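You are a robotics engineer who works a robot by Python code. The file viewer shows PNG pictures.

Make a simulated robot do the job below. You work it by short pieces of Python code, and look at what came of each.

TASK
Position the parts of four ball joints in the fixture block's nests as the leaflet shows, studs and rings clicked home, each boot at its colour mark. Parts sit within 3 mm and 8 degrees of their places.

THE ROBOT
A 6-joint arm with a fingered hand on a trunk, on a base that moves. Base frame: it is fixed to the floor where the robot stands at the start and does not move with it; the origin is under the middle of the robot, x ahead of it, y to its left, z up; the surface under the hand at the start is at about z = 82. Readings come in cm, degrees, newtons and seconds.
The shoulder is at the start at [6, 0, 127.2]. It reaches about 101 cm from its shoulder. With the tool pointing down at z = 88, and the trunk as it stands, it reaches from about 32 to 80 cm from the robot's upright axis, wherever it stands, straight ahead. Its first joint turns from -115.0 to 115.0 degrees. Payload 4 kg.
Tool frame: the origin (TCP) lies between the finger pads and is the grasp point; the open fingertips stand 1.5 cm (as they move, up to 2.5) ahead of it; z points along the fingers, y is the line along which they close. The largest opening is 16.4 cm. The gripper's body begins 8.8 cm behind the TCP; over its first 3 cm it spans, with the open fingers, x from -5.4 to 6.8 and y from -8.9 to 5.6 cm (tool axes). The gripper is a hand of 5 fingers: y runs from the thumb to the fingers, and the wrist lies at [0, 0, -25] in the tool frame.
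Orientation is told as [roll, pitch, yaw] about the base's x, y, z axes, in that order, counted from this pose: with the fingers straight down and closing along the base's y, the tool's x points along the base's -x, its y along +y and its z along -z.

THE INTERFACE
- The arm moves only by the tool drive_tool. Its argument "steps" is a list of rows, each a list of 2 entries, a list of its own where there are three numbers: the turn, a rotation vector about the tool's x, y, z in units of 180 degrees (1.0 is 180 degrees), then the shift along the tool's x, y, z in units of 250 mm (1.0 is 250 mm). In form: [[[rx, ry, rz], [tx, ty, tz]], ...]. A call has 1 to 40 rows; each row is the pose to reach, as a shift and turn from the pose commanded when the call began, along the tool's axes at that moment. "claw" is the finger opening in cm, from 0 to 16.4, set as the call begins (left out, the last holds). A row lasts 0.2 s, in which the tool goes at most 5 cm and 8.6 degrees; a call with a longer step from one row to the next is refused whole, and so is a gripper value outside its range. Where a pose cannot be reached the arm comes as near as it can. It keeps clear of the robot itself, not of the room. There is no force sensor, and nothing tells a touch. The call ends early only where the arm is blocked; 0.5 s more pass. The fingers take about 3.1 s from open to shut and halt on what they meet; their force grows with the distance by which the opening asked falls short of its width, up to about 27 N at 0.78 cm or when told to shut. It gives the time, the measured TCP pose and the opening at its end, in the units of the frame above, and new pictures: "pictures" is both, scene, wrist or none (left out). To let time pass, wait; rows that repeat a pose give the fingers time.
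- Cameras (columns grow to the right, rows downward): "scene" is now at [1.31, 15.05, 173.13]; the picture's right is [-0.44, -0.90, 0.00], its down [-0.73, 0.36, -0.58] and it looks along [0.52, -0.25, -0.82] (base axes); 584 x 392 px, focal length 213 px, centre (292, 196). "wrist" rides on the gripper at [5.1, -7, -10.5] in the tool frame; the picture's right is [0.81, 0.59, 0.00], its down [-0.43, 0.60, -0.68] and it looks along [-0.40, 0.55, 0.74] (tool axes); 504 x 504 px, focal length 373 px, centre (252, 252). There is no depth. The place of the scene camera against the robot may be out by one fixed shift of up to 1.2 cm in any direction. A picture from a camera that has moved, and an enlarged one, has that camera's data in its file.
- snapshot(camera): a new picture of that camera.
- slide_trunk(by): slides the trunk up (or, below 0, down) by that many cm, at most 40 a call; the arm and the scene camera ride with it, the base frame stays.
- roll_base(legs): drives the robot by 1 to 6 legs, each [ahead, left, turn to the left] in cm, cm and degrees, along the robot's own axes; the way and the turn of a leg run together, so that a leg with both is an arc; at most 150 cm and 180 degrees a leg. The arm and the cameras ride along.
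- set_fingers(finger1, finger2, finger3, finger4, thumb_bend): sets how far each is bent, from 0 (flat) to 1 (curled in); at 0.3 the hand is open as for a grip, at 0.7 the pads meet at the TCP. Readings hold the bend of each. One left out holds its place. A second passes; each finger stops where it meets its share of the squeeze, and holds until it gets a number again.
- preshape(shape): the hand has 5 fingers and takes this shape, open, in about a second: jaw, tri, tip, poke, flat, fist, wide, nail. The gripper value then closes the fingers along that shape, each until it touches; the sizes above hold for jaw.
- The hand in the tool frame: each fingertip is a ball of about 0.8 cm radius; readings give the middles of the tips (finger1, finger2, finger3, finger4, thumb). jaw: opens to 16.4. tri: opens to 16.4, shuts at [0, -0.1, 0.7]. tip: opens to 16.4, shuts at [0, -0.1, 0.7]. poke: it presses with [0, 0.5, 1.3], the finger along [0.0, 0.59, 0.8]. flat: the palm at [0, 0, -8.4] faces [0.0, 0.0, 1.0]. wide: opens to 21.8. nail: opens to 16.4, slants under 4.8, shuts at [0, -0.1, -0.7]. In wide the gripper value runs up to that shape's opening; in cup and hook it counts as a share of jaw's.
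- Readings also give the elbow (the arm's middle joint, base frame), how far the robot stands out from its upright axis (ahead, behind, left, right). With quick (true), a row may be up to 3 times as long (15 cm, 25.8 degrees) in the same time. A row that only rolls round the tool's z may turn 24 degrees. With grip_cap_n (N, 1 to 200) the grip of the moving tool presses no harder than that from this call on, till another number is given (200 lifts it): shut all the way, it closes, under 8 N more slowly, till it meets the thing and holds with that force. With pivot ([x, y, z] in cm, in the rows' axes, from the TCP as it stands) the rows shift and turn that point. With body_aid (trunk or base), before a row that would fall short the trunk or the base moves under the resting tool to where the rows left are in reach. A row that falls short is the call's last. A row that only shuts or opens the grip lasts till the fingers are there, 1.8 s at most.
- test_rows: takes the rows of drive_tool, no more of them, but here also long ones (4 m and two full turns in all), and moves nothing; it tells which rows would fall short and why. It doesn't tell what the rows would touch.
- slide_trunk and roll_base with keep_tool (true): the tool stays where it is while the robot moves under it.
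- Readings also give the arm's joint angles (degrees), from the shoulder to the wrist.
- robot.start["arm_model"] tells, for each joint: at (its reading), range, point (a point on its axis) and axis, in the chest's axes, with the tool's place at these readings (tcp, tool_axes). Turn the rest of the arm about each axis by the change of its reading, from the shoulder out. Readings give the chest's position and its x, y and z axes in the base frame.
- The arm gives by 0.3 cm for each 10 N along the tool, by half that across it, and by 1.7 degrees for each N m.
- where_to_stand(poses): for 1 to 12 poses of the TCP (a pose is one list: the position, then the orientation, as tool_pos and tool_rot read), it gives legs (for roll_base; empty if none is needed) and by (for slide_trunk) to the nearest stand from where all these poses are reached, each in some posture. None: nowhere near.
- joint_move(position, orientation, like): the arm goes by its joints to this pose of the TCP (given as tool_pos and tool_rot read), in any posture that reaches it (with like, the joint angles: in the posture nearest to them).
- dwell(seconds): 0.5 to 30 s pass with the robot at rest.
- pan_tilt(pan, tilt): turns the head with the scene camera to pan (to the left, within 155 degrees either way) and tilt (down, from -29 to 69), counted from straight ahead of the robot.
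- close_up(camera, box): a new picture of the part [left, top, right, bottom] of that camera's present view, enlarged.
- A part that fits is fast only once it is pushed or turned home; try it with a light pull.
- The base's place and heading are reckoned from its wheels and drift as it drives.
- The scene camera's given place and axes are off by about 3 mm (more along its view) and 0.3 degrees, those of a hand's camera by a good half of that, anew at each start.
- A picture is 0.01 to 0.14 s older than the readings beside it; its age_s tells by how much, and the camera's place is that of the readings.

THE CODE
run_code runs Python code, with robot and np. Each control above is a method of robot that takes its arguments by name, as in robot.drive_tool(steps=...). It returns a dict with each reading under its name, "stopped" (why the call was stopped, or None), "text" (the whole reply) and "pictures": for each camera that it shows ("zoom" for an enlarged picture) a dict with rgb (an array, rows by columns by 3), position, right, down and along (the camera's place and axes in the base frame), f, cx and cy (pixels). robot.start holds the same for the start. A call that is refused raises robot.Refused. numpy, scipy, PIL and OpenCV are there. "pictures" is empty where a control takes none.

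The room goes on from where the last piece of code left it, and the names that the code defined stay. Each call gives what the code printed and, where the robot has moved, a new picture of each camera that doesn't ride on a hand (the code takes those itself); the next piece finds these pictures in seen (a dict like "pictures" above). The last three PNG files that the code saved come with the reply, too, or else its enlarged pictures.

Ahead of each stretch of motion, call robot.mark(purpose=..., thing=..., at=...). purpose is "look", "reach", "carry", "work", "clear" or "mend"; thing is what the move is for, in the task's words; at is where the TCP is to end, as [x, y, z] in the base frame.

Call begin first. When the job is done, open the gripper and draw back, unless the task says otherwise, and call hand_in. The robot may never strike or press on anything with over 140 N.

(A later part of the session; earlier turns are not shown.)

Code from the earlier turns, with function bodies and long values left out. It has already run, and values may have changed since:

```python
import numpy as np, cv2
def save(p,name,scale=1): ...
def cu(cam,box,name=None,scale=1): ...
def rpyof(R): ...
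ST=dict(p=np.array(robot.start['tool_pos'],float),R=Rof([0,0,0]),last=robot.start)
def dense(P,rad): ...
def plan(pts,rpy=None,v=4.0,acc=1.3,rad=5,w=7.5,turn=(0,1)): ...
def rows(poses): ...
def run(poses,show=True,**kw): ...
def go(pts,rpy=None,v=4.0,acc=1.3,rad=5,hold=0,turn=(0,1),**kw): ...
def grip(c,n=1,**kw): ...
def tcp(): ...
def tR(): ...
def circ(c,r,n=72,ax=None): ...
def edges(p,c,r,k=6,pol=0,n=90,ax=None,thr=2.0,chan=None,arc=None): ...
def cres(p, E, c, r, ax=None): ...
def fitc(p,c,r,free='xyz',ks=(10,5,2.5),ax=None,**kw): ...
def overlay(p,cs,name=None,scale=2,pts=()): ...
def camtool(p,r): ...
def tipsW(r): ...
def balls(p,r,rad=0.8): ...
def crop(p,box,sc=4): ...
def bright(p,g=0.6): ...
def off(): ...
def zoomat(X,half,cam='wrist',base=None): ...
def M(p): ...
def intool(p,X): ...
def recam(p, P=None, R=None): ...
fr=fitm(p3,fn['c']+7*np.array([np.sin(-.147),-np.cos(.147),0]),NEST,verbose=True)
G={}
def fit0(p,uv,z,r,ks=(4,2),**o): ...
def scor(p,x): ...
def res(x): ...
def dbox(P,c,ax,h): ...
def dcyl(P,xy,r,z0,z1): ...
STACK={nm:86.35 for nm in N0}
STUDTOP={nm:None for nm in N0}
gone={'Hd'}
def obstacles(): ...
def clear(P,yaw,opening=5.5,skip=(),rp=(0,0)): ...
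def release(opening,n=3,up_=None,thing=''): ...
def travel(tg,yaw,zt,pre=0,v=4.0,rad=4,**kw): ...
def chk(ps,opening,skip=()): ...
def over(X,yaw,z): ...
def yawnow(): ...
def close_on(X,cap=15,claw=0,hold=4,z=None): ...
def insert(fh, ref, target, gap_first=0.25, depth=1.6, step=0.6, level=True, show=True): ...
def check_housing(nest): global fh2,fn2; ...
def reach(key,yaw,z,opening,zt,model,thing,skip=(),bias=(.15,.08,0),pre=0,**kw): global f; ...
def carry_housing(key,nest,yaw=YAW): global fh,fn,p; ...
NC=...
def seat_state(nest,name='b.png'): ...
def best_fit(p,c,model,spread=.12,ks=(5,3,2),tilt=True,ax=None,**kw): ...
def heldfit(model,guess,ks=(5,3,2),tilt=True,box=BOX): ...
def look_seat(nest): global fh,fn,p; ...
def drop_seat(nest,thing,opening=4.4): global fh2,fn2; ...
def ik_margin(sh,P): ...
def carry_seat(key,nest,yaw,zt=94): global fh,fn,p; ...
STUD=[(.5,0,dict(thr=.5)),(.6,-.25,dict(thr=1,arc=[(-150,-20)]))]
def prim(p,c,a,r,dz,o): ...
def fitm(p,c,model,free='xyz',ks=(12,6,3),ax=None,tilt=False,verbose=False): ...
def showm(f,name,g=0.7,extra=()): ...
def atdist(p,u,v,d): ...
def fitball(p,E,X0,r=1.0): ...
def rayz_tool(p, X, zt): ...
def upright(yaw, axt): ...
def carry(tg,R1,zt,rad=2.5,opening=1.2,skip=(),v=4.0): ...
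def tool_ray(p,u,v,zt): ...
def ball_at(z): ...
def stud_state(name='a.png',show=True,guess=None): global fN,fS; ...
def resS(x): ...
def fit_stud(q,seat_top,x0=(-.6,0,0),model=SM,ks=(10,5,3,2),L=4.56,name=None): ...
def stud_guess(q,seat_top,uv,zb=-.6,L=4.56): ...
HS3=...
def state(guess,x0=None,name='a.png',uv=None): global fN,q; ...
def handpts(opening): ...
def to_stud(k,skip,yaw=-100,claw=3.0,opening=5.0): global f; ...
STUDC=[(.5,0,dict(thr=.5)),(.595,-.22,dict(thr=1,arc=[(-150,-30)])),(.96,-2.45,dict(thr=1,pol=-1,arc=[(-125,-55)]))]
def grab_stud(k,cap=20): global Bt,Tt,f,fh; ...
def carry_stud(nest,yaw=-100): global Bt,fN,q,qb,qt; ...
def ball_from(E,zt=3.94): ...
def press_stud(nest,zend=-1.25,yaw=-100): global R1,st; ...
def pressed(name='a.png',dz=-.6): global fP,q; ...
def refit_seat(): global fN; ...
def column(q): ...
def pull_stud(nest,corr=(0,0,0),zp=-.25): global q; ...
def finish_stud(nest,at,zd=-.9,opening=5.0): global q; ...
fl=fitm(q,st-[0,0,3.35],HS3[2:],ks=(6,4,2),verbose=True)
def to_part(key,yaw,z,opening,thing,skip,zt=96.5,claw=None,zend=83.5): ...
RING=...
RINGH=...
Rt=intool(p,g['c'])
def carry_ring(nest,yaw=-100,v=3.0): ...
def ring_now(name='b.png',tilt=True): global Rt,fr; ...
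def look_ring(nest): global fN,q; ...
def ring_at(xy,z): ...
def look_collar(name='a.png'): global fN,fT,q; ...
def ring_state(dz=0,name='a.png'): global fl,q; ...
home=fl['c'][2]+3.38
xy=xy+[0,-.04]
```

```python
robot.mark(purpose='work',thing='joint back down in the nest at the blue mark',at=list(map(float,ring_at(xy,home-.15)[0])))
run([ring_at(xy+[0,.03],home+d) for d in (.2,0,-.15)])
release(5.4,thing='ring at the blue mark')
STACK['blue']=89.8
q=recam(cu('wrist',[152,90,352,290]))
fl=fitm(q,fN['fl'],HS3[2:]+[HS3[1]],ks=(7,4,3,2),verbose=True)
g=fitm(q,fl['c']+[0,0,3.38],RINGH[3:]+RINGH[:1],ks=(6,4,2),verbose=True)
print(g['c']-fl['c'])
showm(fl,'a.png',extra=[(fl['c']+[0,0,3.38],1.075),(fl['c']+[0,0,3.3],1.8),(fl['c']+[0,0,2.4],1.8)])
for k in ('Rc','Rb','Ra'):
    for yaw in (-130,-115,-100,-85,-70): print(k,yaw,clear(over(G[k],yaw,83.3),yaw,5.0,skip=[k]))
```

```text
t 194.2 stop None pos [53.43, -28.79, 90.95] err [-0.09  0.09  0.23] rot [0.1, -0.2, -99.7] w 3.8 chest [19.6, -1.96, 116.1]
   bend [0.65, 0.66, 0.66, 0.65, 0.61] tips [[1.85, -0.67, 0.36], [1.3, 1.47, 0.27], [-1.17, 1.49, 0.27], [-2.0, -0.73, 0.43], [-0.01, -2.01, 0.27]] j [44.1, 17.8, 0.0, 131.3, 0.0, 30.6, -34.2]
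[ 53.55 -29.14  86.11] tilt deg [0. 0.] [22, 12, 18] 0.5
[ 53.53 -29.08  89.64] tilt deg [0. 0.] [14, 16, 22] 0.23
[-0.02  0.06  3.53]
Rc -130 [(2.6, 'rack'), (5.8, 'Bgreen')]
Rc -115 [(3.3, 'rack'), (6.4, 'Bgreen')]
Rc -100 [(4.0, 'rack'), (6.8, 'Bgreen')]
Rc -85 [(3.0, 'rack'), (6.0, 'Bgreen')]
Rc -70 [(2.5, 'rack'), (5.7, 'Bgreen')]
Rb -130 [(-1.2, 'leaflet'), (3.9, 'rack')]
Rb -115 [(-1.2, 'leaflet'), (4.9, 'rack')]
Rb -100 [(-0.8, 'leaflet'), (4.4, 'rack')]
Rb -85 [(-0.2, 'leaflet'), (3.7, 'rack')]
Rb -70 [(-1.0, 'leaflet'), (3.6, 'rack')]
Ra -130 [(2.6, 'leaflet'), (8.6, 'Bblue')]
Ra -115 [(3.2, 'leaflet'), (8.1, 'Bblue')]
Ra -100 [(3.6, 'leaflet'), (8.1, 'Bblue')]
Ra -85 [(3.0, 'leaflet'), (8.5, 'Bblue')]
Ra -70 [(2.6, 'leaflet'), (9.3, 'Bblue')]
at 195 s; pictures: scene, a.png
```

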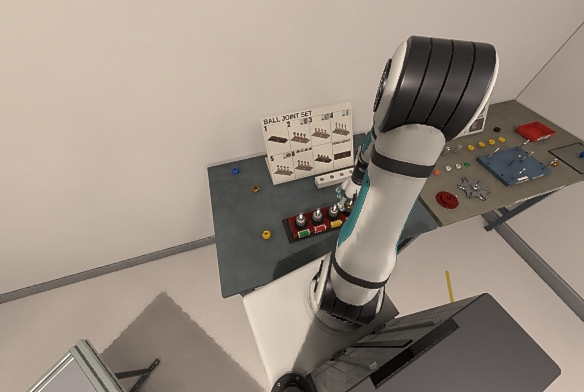

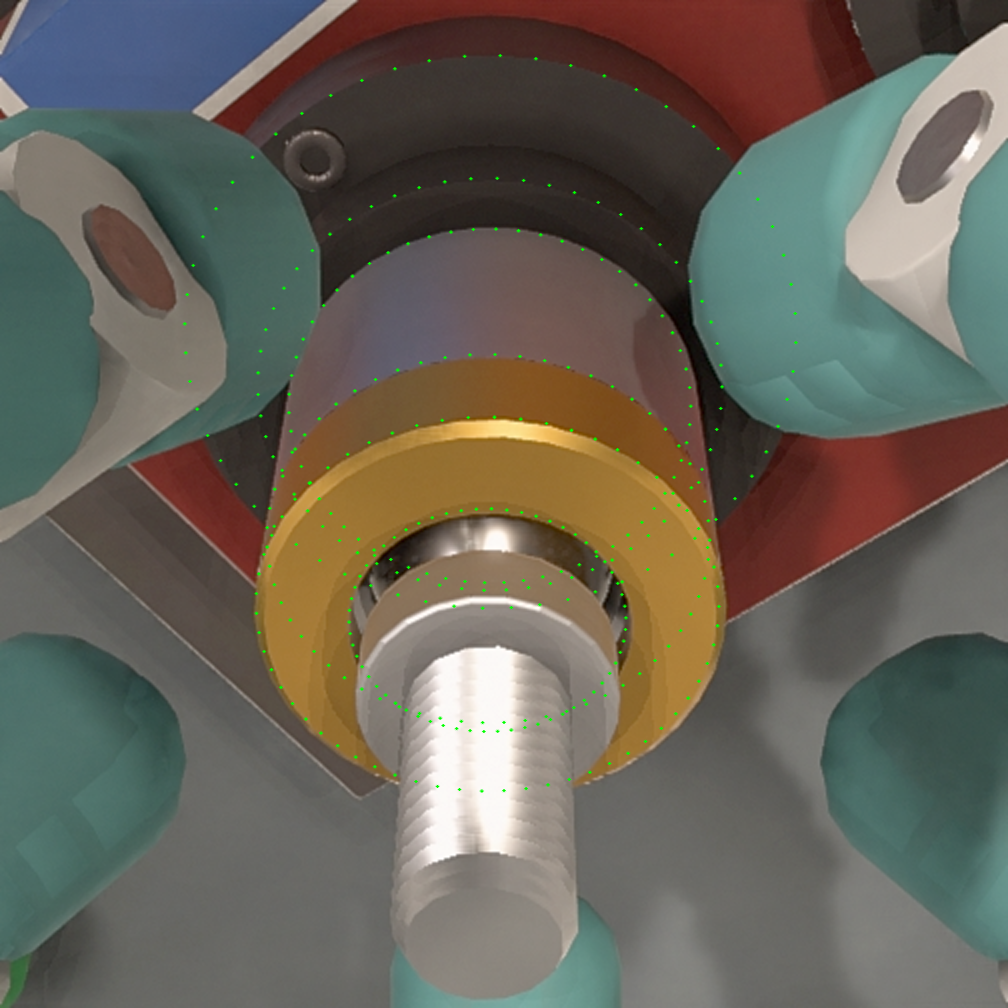

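```python
to_part('Rc',-100,87,5.4,'second ring',['stud blue','nest blue'],zt=96.0,zend=83.2)
p=recam(cu('wrist',[182,105,322,245]))
f=best_fit(p,G['Rc']+[-.2,0,-.2],RING[:1],tilt=False,spread=.25,ks=(10,5,3))
f=fitm(p,f['c'],RING,ks=(6,3,2),verbose=True);showm(f,'a.png')
w=robot.snapshot(camera='wrist')['pictures']['wrist'];save(w,'b.png',2)
```

```text
clearance (1.17, 'stud yellow row 0/13') | every row is in reach
t 198.9 stop None pos [63.4, -52.35, 87.06] err [-0.31  0.13  0.06] rot [0.0, -0.1, -99.7] w 5.32 chest [19.7, -2.09, 116.13]
   bend [0.57, 0.57, 0.57, 0.57, 0.57] tips [[3.27, -1.03, 0.69], [2.02, 2.83, 0.7], [-2.06, 2.8, 0.71], [-3.39, -1.11, 0.67], [0.03, -3.51, 0.69]] j [53.1, 50.7, 0.0, 80.0, 0.0, 49.1, -43.3]
[ 63.41 -52.53  82.71] tilt deg [0. 0.] [90] 0.16
[ 63.41 -52.54  82.71] tilt deg [0. 0.] [90, 18, 18] 0.26
at 199 s; pictures: scene, a.png, b.png
```

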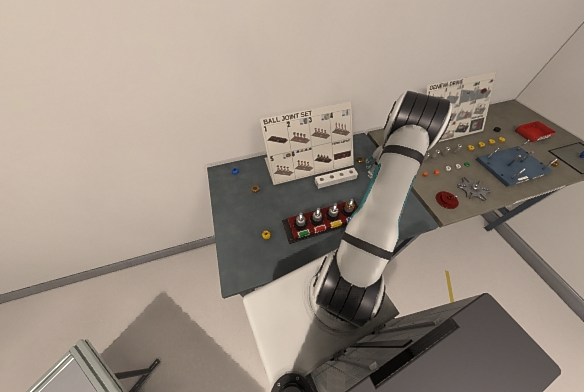

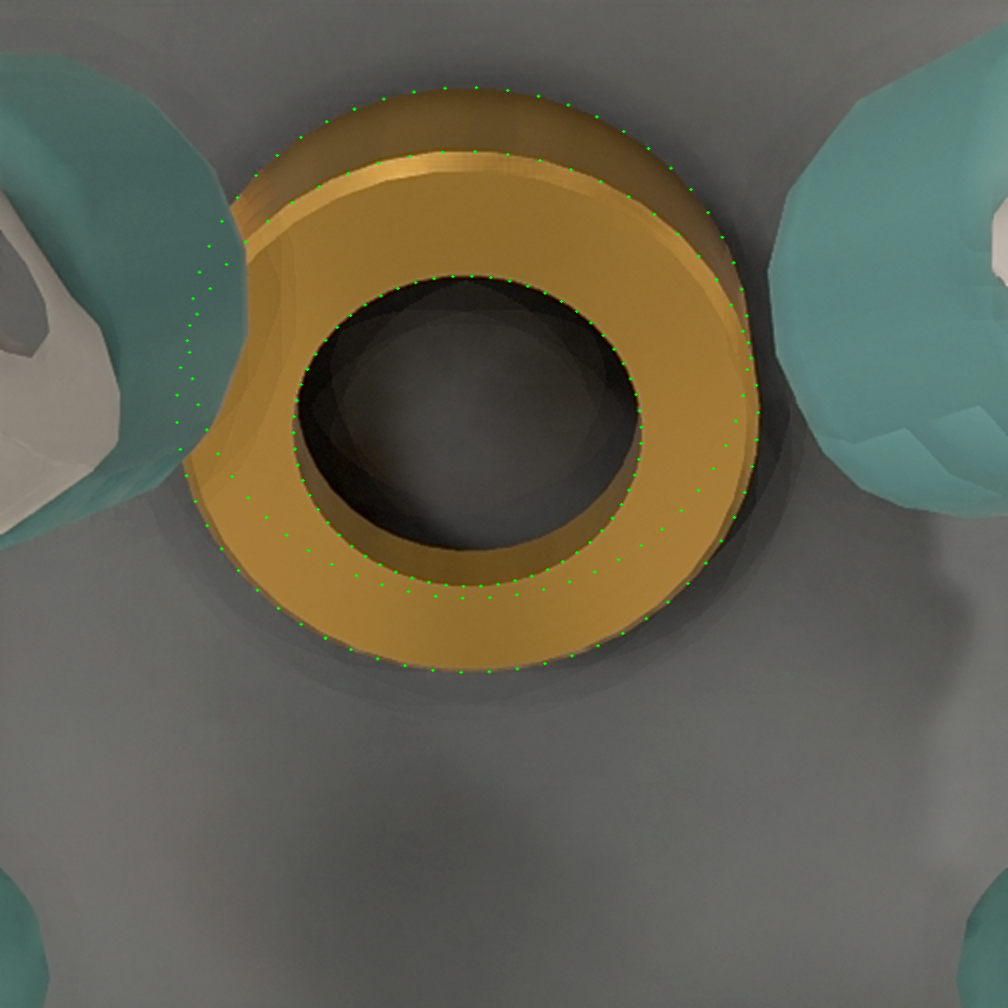

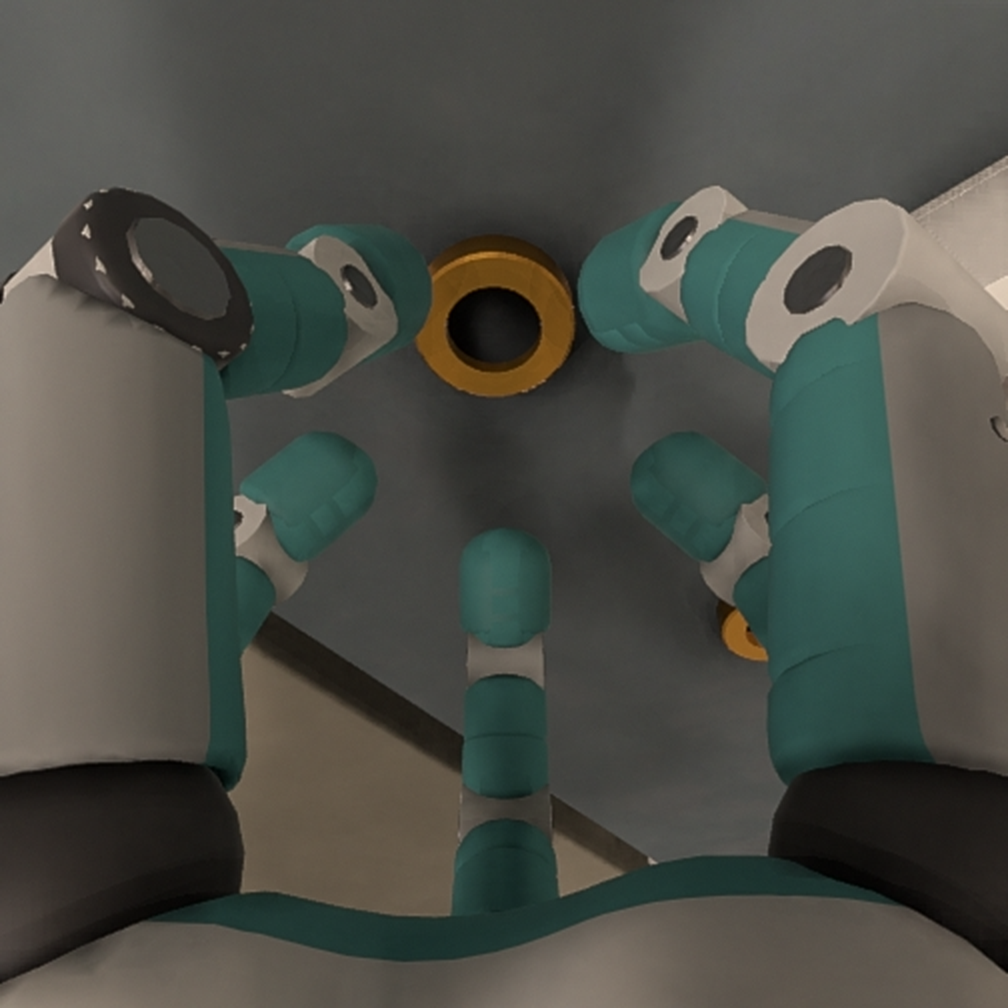

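```python
def ring_down(f,yaw):
    global fg
    go([over(f['c'],yaw,f['c'][2]+.95)],v=1.8,acc=.7,claw=5.0)
    p=recam(cu('wrist',[172,130,332,290]))
    fg=fitm(p,f['c'],RING,ks=(8,4,2),verbose=True);print('in tool',intool(p,fg['c']));showm(fg,'a.png')
ring_down(f,-100)
```

```text
t 200.2 stop None pos [63.22, -52.71, 83.88] err [-0.19 -0.14  0.22] rot [0.0, -0.1, -99.7] w 5.02 chest [19.7, -2.1, 116.13]
   bend [0.58, 0.58, 0.58, 0.58, 0.57] tips [[3.18, -0.98, 0.59], [1.88, 2.66, 0.74], [-1.87, 2.71, 0.71], [-3.06, -0.97, 0.71], [0.02, -3.34, 0.63]] j [53.4, 53.9, 0.0, 79.5, 0.0, 46.4, -43.6]
[ 63.42 -52.5   82.55] tilt deg [0. 0.] [90, 18, 18] 0.27
in tool [0.07 0.01 1.11]
at 200 s; pictures: scene, a.png
```

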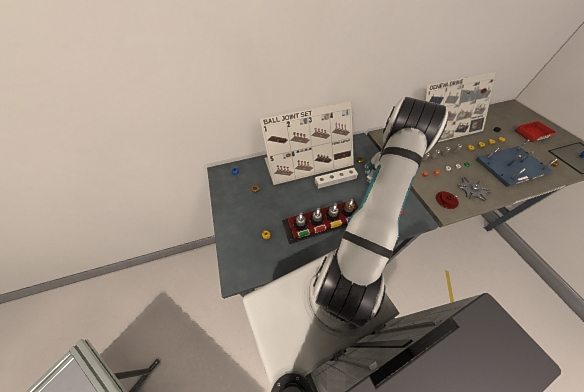

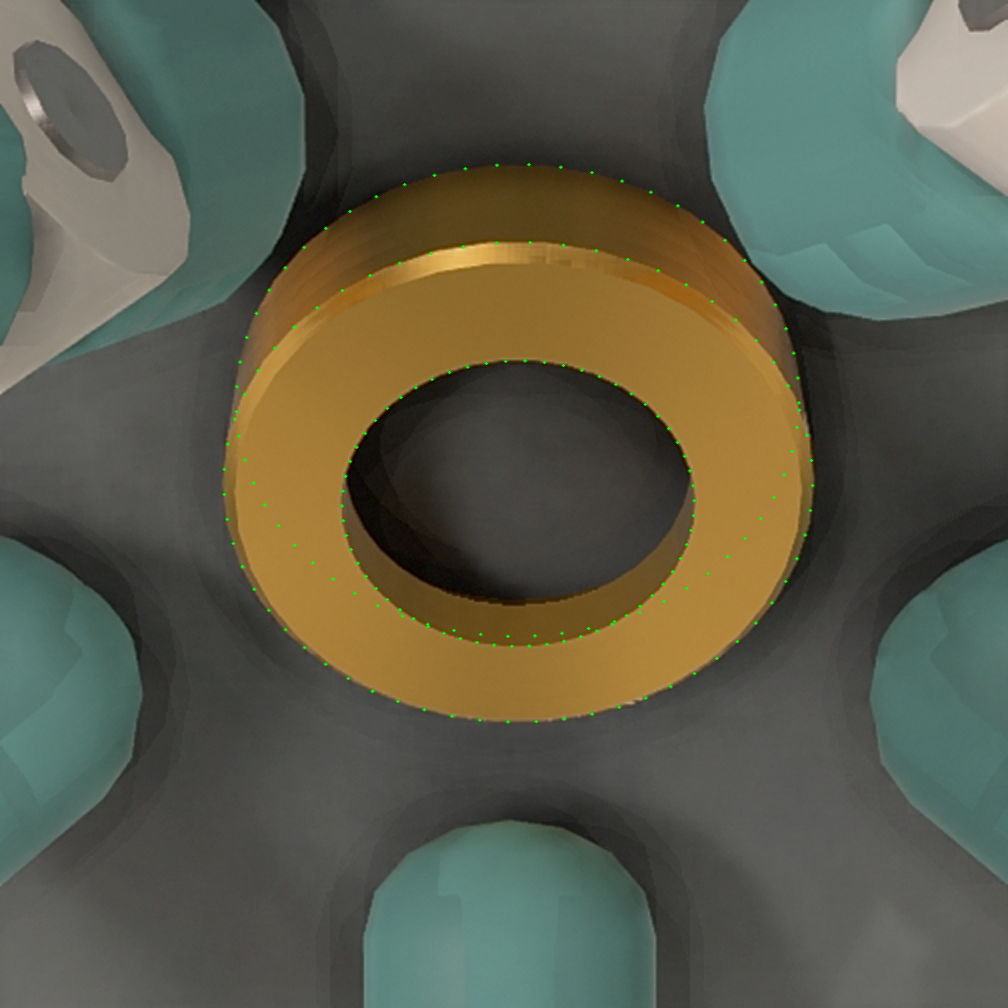

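```python
def ring_take(key,yaw,dz=.5):
    global Rt,fr
    go([over(fg['c'],yaw,fg['c'][2]+dz)],v=.5,acc=.3,claw=4.4)
    grip(0,grip_cap_n=14)
    p=recam(cu('wrist',[172,130,332,290]))
    fr=fitm(p,fg['c'],RINGH,ks=(8,4,3,2),verbose=True);Rt=intool(p,fr['c']);print('gripped: ring in tool',Rt);showm(fr,'a.png')
    robot.mark(purpose='carry',thing='ring',at=list(map(float,ST['p']+[0,0,1.7])))
    go([ST['p']+[0,0,1.7]],v=.6,acc=.2)
    gone.add(key)
    p=recam(cu('wrist',[172,130,332,290]))
    c=ST['p']+ST['R']@np.r_[Rt[:2],1.1]
    fr=best_fit(p,c,RINGH,spread=.15,ks=(6,3,2),tilt=True);Rt=intool(p,fr['c']);print('ring in tool',Rt);showm(fr,'b.png')
ring_take('Rc',-100)
```

```text
t 201.2 stop None pos [63.19, -52.33, 83.38] err [-0.23  0.2   0.33] rot [0.0, -0.2, -99.7] w 4.37 chest [19.68, -2.07, 116.14]
   bend [0.61, 0.61, 0.61, 0.61, 0.59] tips [[2.5, -0.77, 0.6], [1.6, 2.2, 0.68], [-1.59, 2.18, 0.61], [-2.63, -0.8, 0.55], [0.04, -2.84, 0.63]] j [53.3, 54.3, 0.0, 79.4, 0.0, 46.0, -43.4]
t 201.9 stop None pos [63.18, -52.51, 83.6] err [-0.24  0.02  0.55] rot [0.1, -0.2, -99.7] w 3.25 chest [19.65, -2.05, 116.14]
   bend [0.62, 0.62, 0.62, 0.62, 0.62] tips [[2.35, -0.88, 0.65], [1.38, 2.06, 0.73], [-1.4, 2.01, 0.76], [-2.33, -0.75, 0.67], [-0.06, -2.51, 0.66]] j [53.3, 54.2, 0.0, 79.3, 0.0, 46.2, -43.5]
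[ 63.52 -52.63  82.23] tilt deg [0. 0.] [22, 42, 30, 9, 10] 0.33
gripped: ring in tool [-0.08  0.11  0.82]
t 203.2 stop None pos [63.24, -52.42, 85.08] err [-0.18  0.11  0.33] rot [0.0, -0.1, -99.7] w 3.21 chest [19.7, -2.1, 116.13]
   bend [0.65, 0.66, 0.67, 0.65, 0.63] tips [[1.98, -0.66, 0.5], [1.04, 1.34, 0.38], [-0.97, 1.48, 0.42], [-1.79, -0.62, 0.45], [-0.04, -1.92, 0.43]] j [53.3, 52.7, 0.0, 79.8, 0.0, 47.3, -43.5]
[ 63.31 -52.57  83.42] tilt deg [-1.02  0.44] [9, 36, 28, 7, 12] 0.31
ring in tool [-0.06 -0.1   1.33]
at 203 s; pictures: scene, a.png, b.png
```

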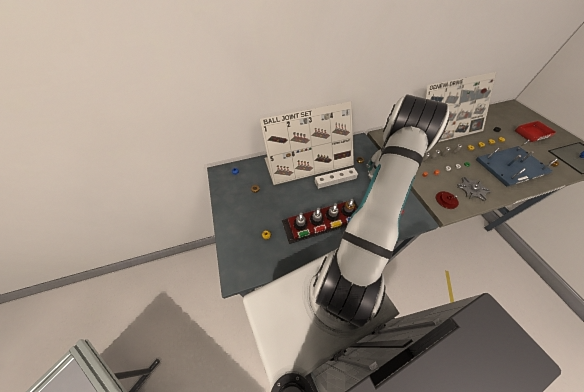

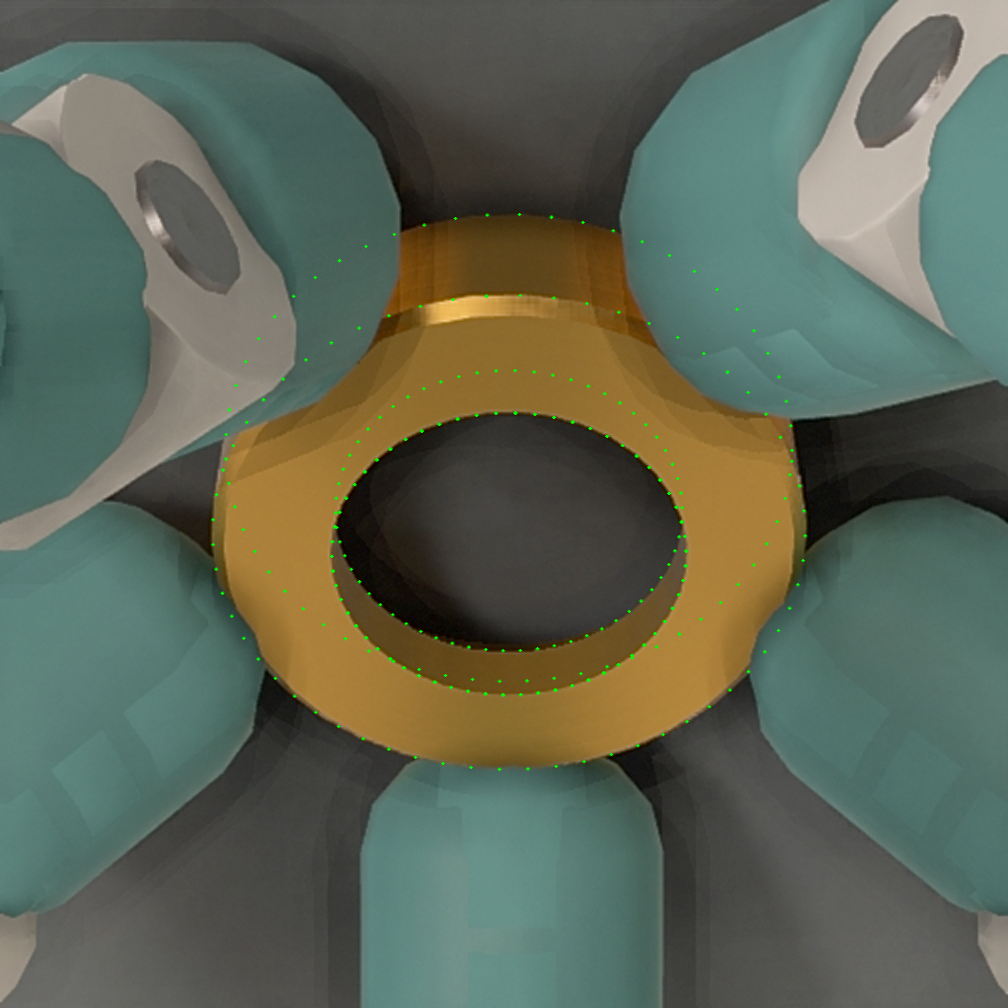

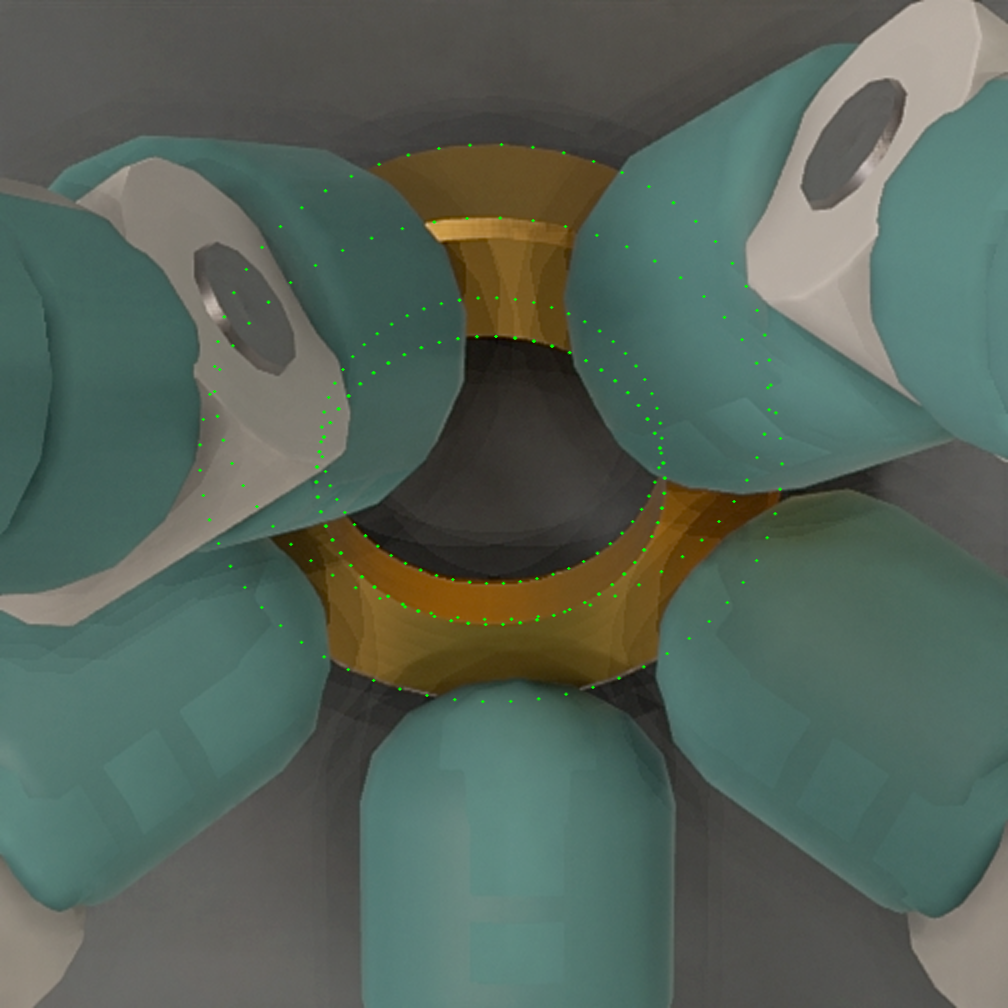

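```python
Rt0=Rt.copy()
go([ST['p']+[0,0,1.6]],v=.8,acc=.3)
ring_now('b.png');print(Rt-Rt0)
```

```text
t 204.4 stop None pos [63.16, -52.62, 86.54] err [-0.26 -0.09  0.19] rot [0.0, -0.1, -99.7] w 3.21 chest [19.7, -2.1, 116.13]
   bend [0.65, 0.66, 0.67, 0.65, 0.63] tips [[1.98, -0.66, 0.5], [1.04, 1.34, 0.38], [-0.97, 1.48, 0.42], [-1.79, -0.62, 0.45], [-0.04, -1.92, 0.43]] j [53.4, 51.0, 0.0, 80.3, 0.0, 48.4, -43.6]
[ 63.31 -52.57  85.02] tilt deg [-1.08  0.46] [9, 37, 24, 7, 12] 0.44
ring in tool [-0.06 -0.1   1.33]
[-0.  0.  0.]
at 204 s; pictures: scene, b.png
```

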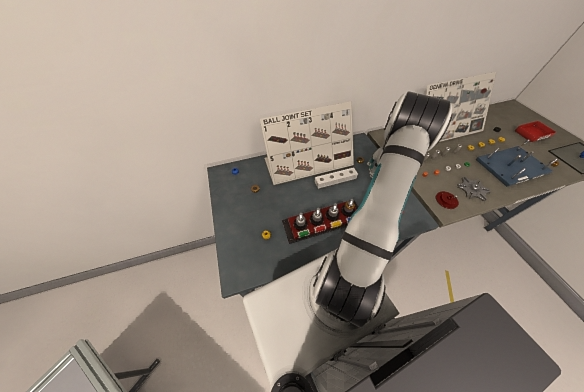

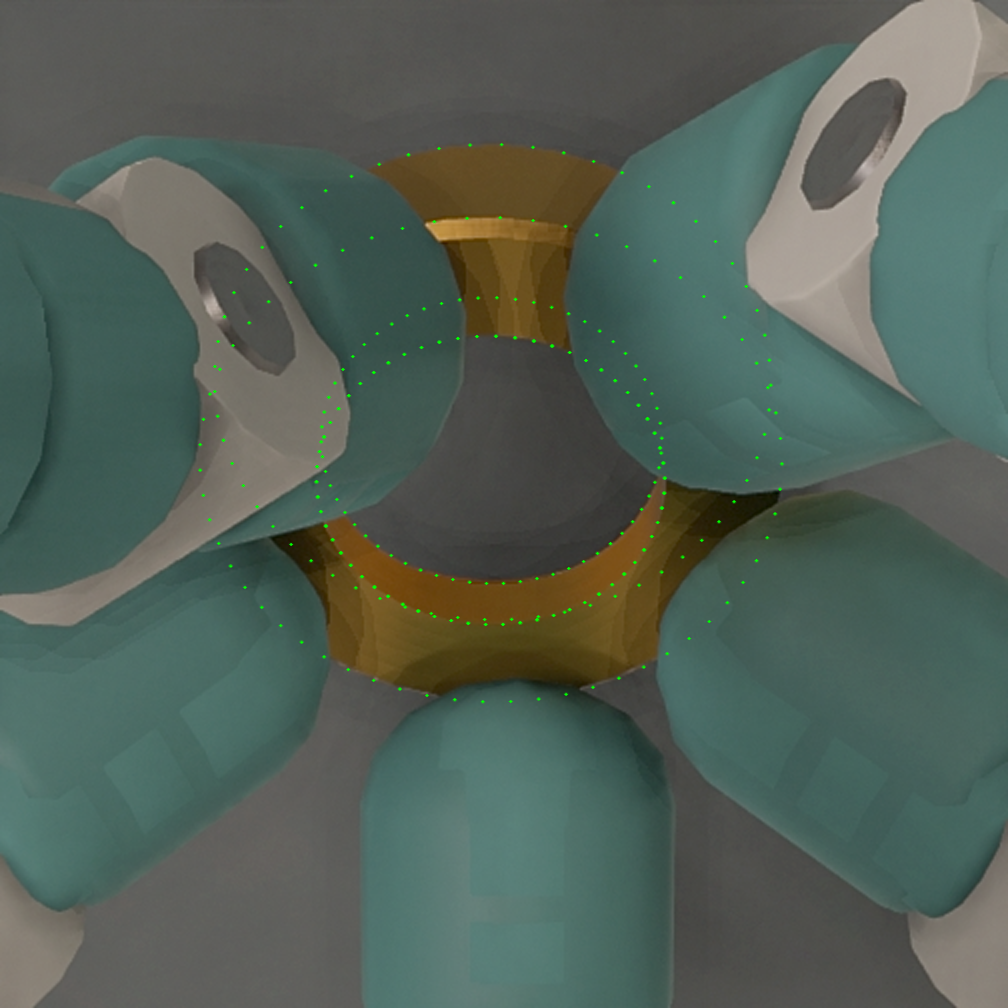

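```python
carry_ring('yellow')
```

```text
clearance (1.91, 'stud yellow row 14/18') | every row is in reach
t 209.2 stop None pos [54.28, -21.9, 96.08] err [-0.43  0.2   0.17] rot [0.1, -0.2, -99.7] w 3.16 chest [19.6, -1.88, 116.23]
   bend [0.65, 0.67, 0.67, 0.65, 0.63] tips [[1.87, -0.74, 0.53], [1.04, 1.34, 0.38], [-0.97, 1.48, 0.42], [-1.79, -0.62, 0.45], [-0.04, -1.92, 0.43]] j [34.8, 5.7, 0.0, 137.1, -0.1, 36.9, -24.9]
[ 54.61 -22.16  94.55] tilt deg [-1.6   0.72] [8, 34, 28, 7, 12] 0.49
ring in tool [-0.07 -0.09  1.37]
[ 54.73 -22.25  86.28] tilt deg [0. 0.] [40, 31] 0.27
[ 54.71 -22.24  89.03] tilt deg [0. 0.] [43] 0.28
seat - ring [ 0.09 -0.08 -5.51]
at 209 s; pictures: scene, b.png, a.png
```

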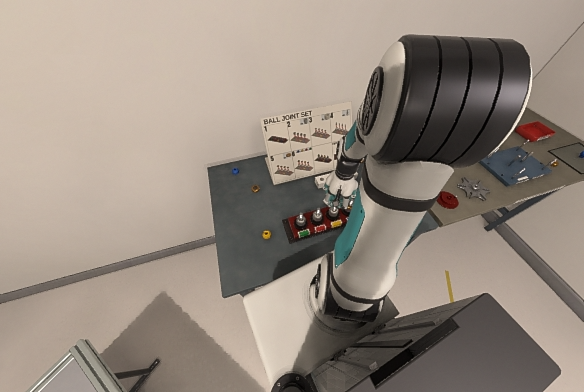

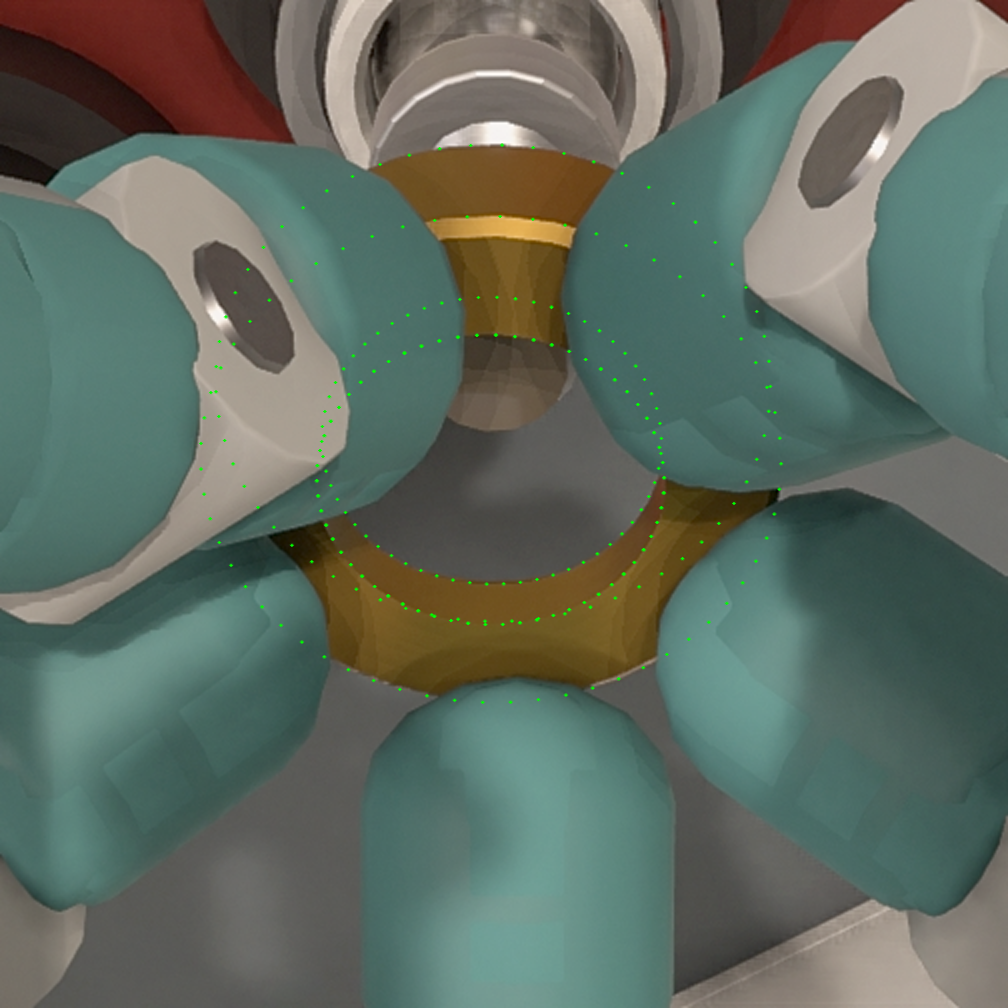

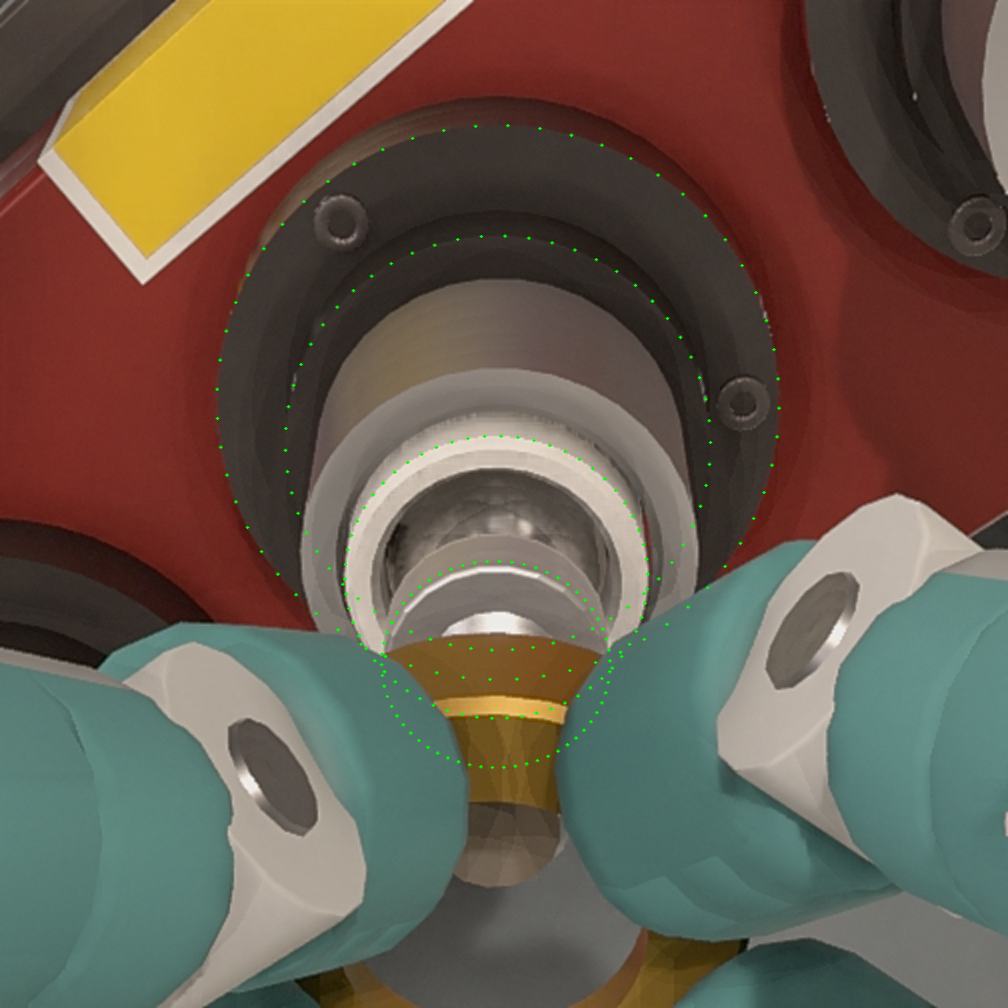

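```python
ring_now(tilt=False)
seatE=fN['c']+[0,0,2.75]; xy=seatE[:2].copy()
go([ring_at(xy,seatE[2]+4.6)[0],ring_at(xy,seatE[2]+2.25)[0]],v=1.0,acc=.4,rad=1)
look_collar()
```

```text
[ 54.6  -22.14  94.6 ] tilt deg [0. 0.] [0, 33, 20, 0, 12] 0.39
ring in tool [-0.06 -0.1   1.31]
t 210.5 stop None pos [54.65, -22.14, 92.69] err [-0.17  0.06  0.1 ] rot [0.1, -0.2, -99.7] w 3.16 chest [19.61, -1.89, 116.23]
   bend [0.65, 0.67, 0.67, 0.65, 0.63] tips [[1.87, -0.74, 0.53], [1.04, 1.34, 0.38], [-0.97, 1.48, 0.42], [-1.79, -0.62, 0.45], [-0.04, -1.92, 0.43]] j [34.9, 11.3, 0.0, 136.9, -0.1, 31.5, -24.9]
[ 54.51 -22.1   86.35] tilt deg [0. 0.] [40, 30] 0.26
[ 54.57 -22.17  92.98] tilt deg [0. 0.] [81, 5] 0.4
nest - ring [-0.19  0.14 -4.93] stud top - ring [-0.18  0.12  1.78]
at 211 s; pictures: scene, b.png, a.png
```

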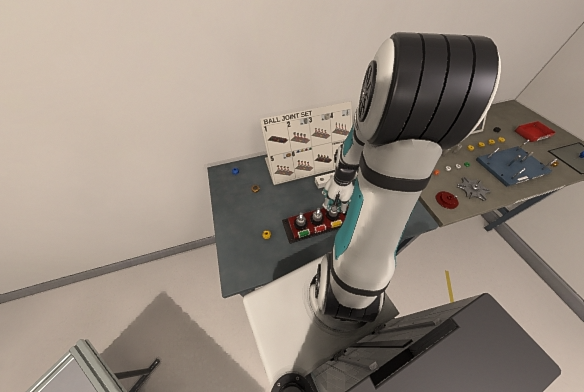

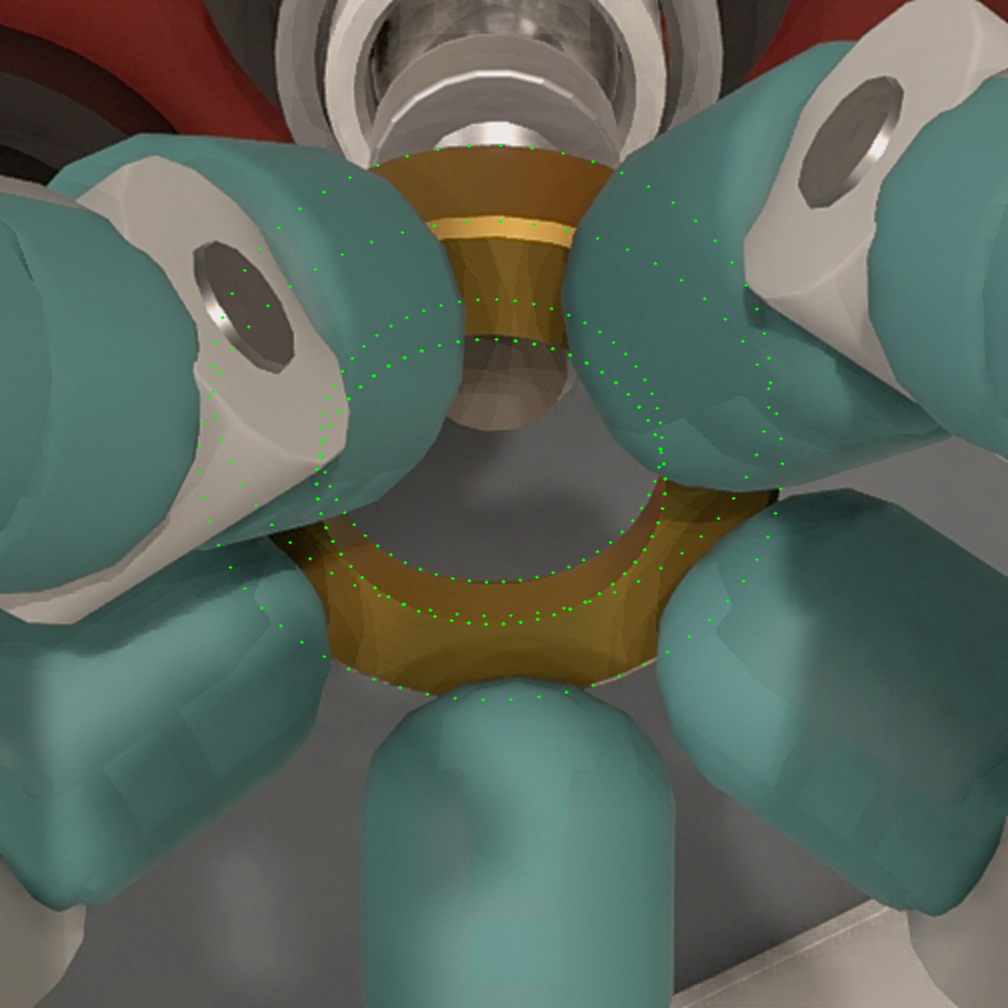

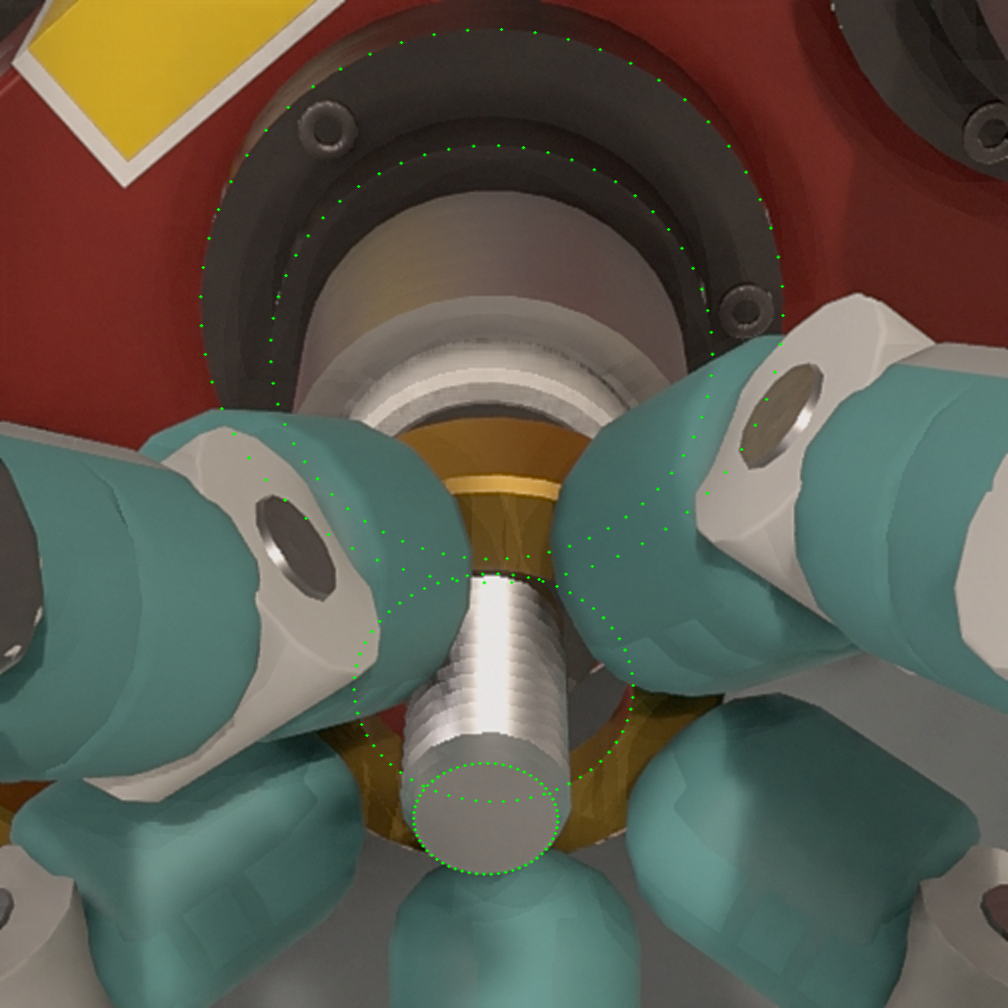

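```python
xy=xy+.75*np.array([-.185,.13])
z0=seatE[2]+2.25
run([ring_at(xy,z0-.05),ring_at(xy,z0-.12)])
look_collar()
```

```text
t 211.0 stop None pos [54.48, -22.12, 92.64] err [-0.2  -0.02  0.17] rot [0.1, -0.2, -99.7] w 3.16 chest [19.61, -1.88, 116.23]
   bend [0.65, 0.67, 0.67, 0.65, 0.63] tips [[1.87, -0.74, 0.53], [1.04, 1.34, 0.38], [-0.97, 1.48, 0.42], [-1.79, -0.62, 0.45], [-0.04, -1.92, 0.43]] j [34.8, 11.2, 0.0, 137.2, -0.1, 31.3, -24.9]
[ 54.51 -22.11  86.29] tilt deg [0. 0.] [40, 29] 0.26
[ 54.57 -22.19  92.92] tilt deg [0. 0.] [85, 5] 0.41
nest - ring [-0.05  0.03 -4.87] stud top - ring [-0.04  0.    1.84]
at 211 s; pictures: scene, a.png
```

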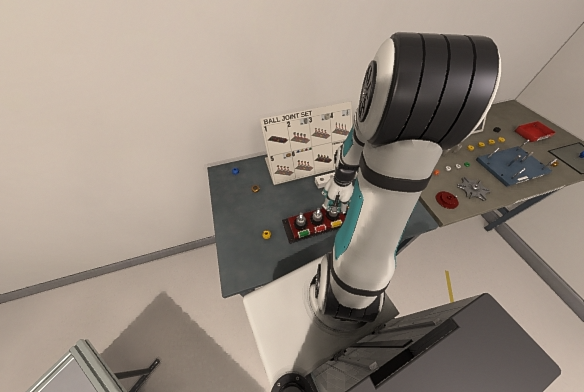

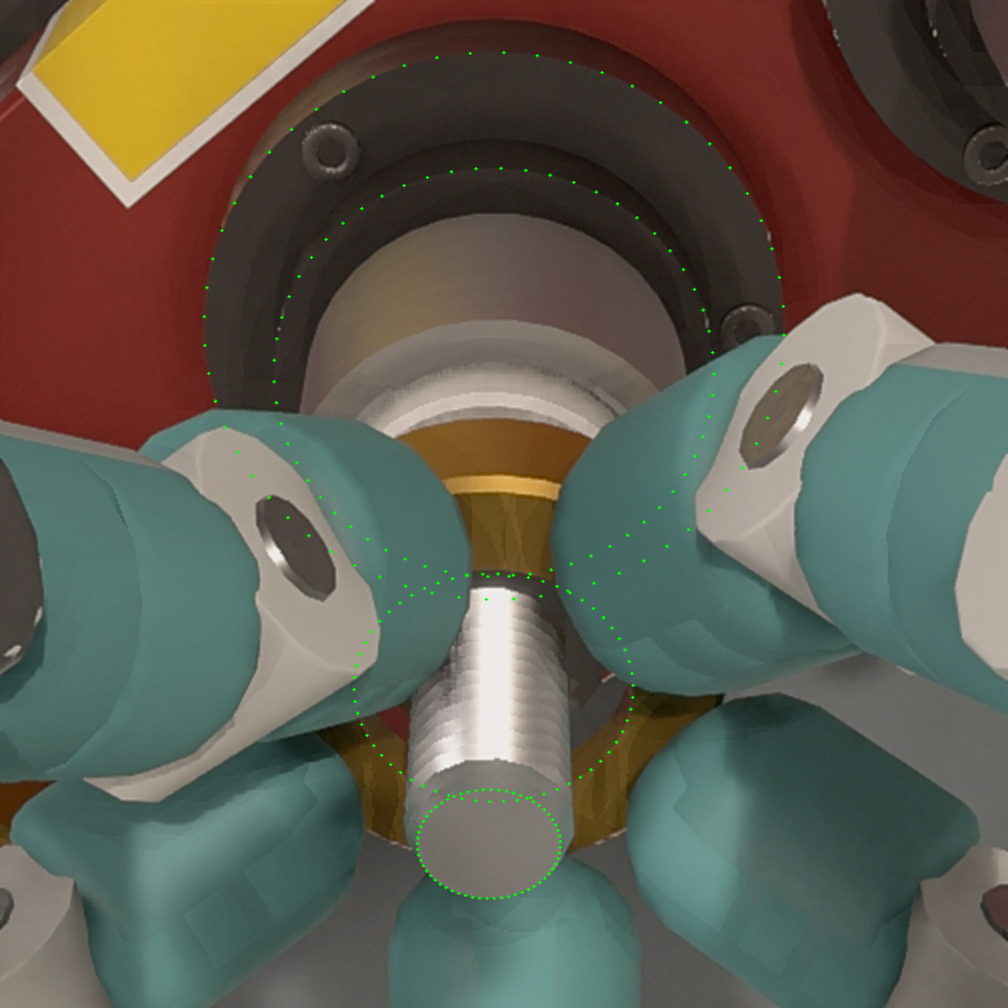

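```python
xy=xy+[-.03,.01]
home=fN['fl'][2]+3.38
zc=(ST['p']+ST['R']@Rt)[2]
run([ring_at(xy,z) for z in np.linspace(zc,home+.45,6)[1:]])
ring_state(0)
```

```text
t 212.3 stop None pos [54.51, -22.05, 91.61] err [-0.14  0.04  0.18] rot [0.0, -0.2, -99.7] w 3.16 chest [19.61, -1.89, 116.23]
   bend [0.65, 0.67, 0.67, 0.65, 0.63] tips [[1.87, -0.74, 0.53], [1.04, 1.34, 0.38], [-1.0, 1.47, 0.42], [-1.79, -0.62, 0.45], [-0.04, -1.92, 0.43]] j [34.9, 12.9, 0.0, 137.2, -0.1, 29.6, -24.9]
[ 54.5  -22.08  86.23] tilt deg [0. 0.] [31, 29, 16] 0.35
ring (if unslipped) above home [ 0.04 -0.05  0.51] arm gives [-0.01  0.04 -0.06]
at 212 s; pictures: scene, a.png
```

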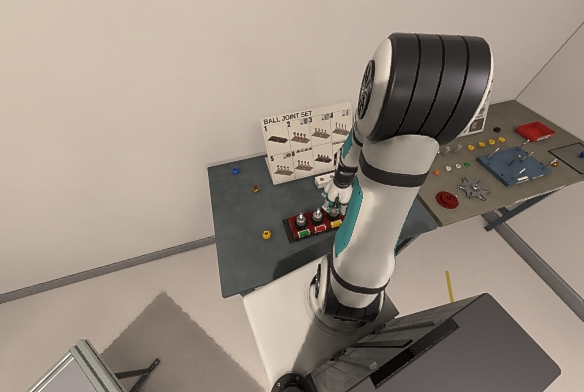

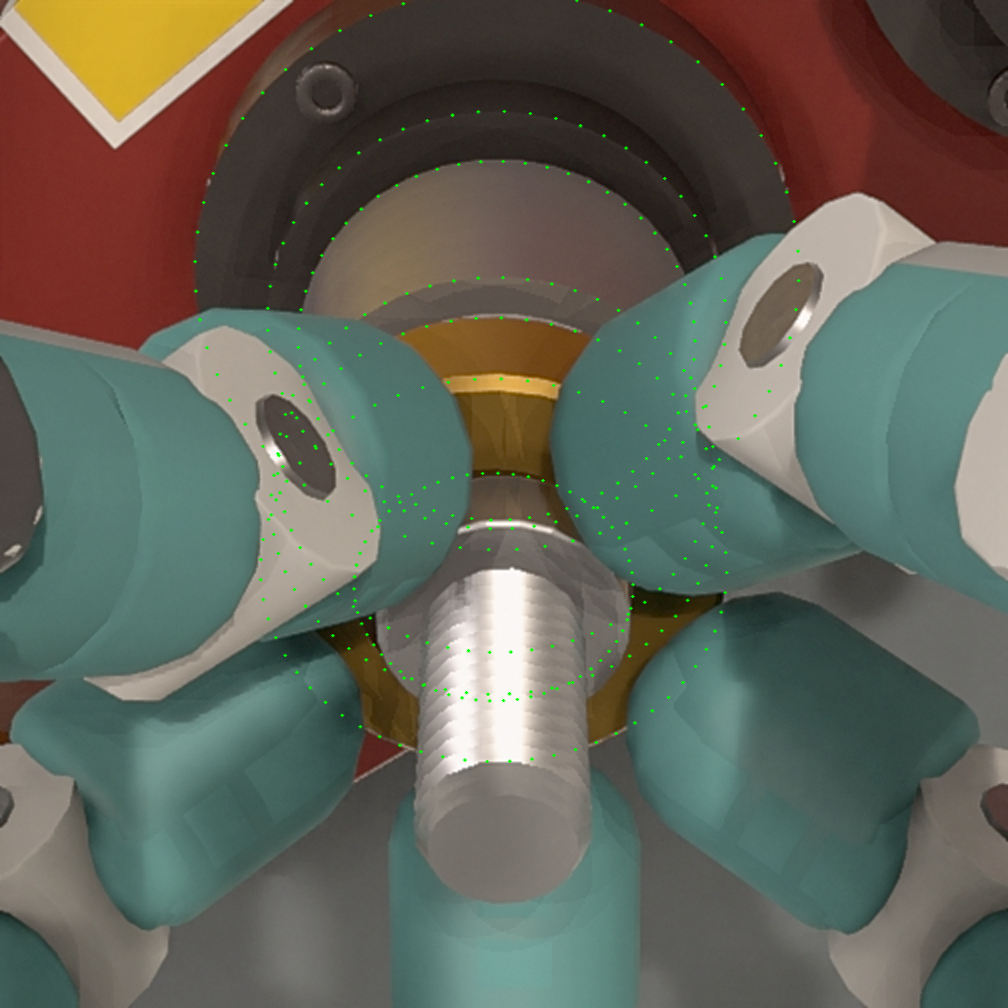

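```python
def ring_press(nest,dxy=(0,0),depth=.65):
    global xy,home
    home=fl['c'][2]+3.38; xy=xy+dxy; fN['fl']=fl['c'].copy()
    robot.mark(purpose='work',thing=f'ring clicked home on the joint at the {nest} mark',at=list(map(float,ring_at(xy,home)[0])))
    run([ring_at(xy,home+d) for d in (.3,.1,-.1,-.3,-.5,-depth,-depth)])
    ring_state(-.5)
ring_press('yellow',(-.03,.03))
```

```text
t 213.7 stop None pos [54.5, -22.07, 91.11] err [-0.12 -0.01  0.84] rot [0.0, -0.2, -99.7] w 3.2 chest [19.48, -1.85, 116.24]
   bend [0.65, 0.66, 0.66, 0.65, 0.63] tips [[2.05, -0.57, 0.34], [1.04, 1.34, 0.38], [-1.02, 1.49, 0.34], [-1.79, -0.62, 0.45], [-0.04, -1.92, 0.43]] j [34.7, 14.0, 0.0, 137.1, -0.3, 28.8, -24.6]
[ 54.49 -22.09  85.65] tilt deg [0. 0.] [37, 28, 20] 0.37
ring (if unslipped) above home [ 0.02 -0.01 -0.07] arm gives [-0.01 -0.01 -0.58]
at 214 s; pictures: scene, a.png
```

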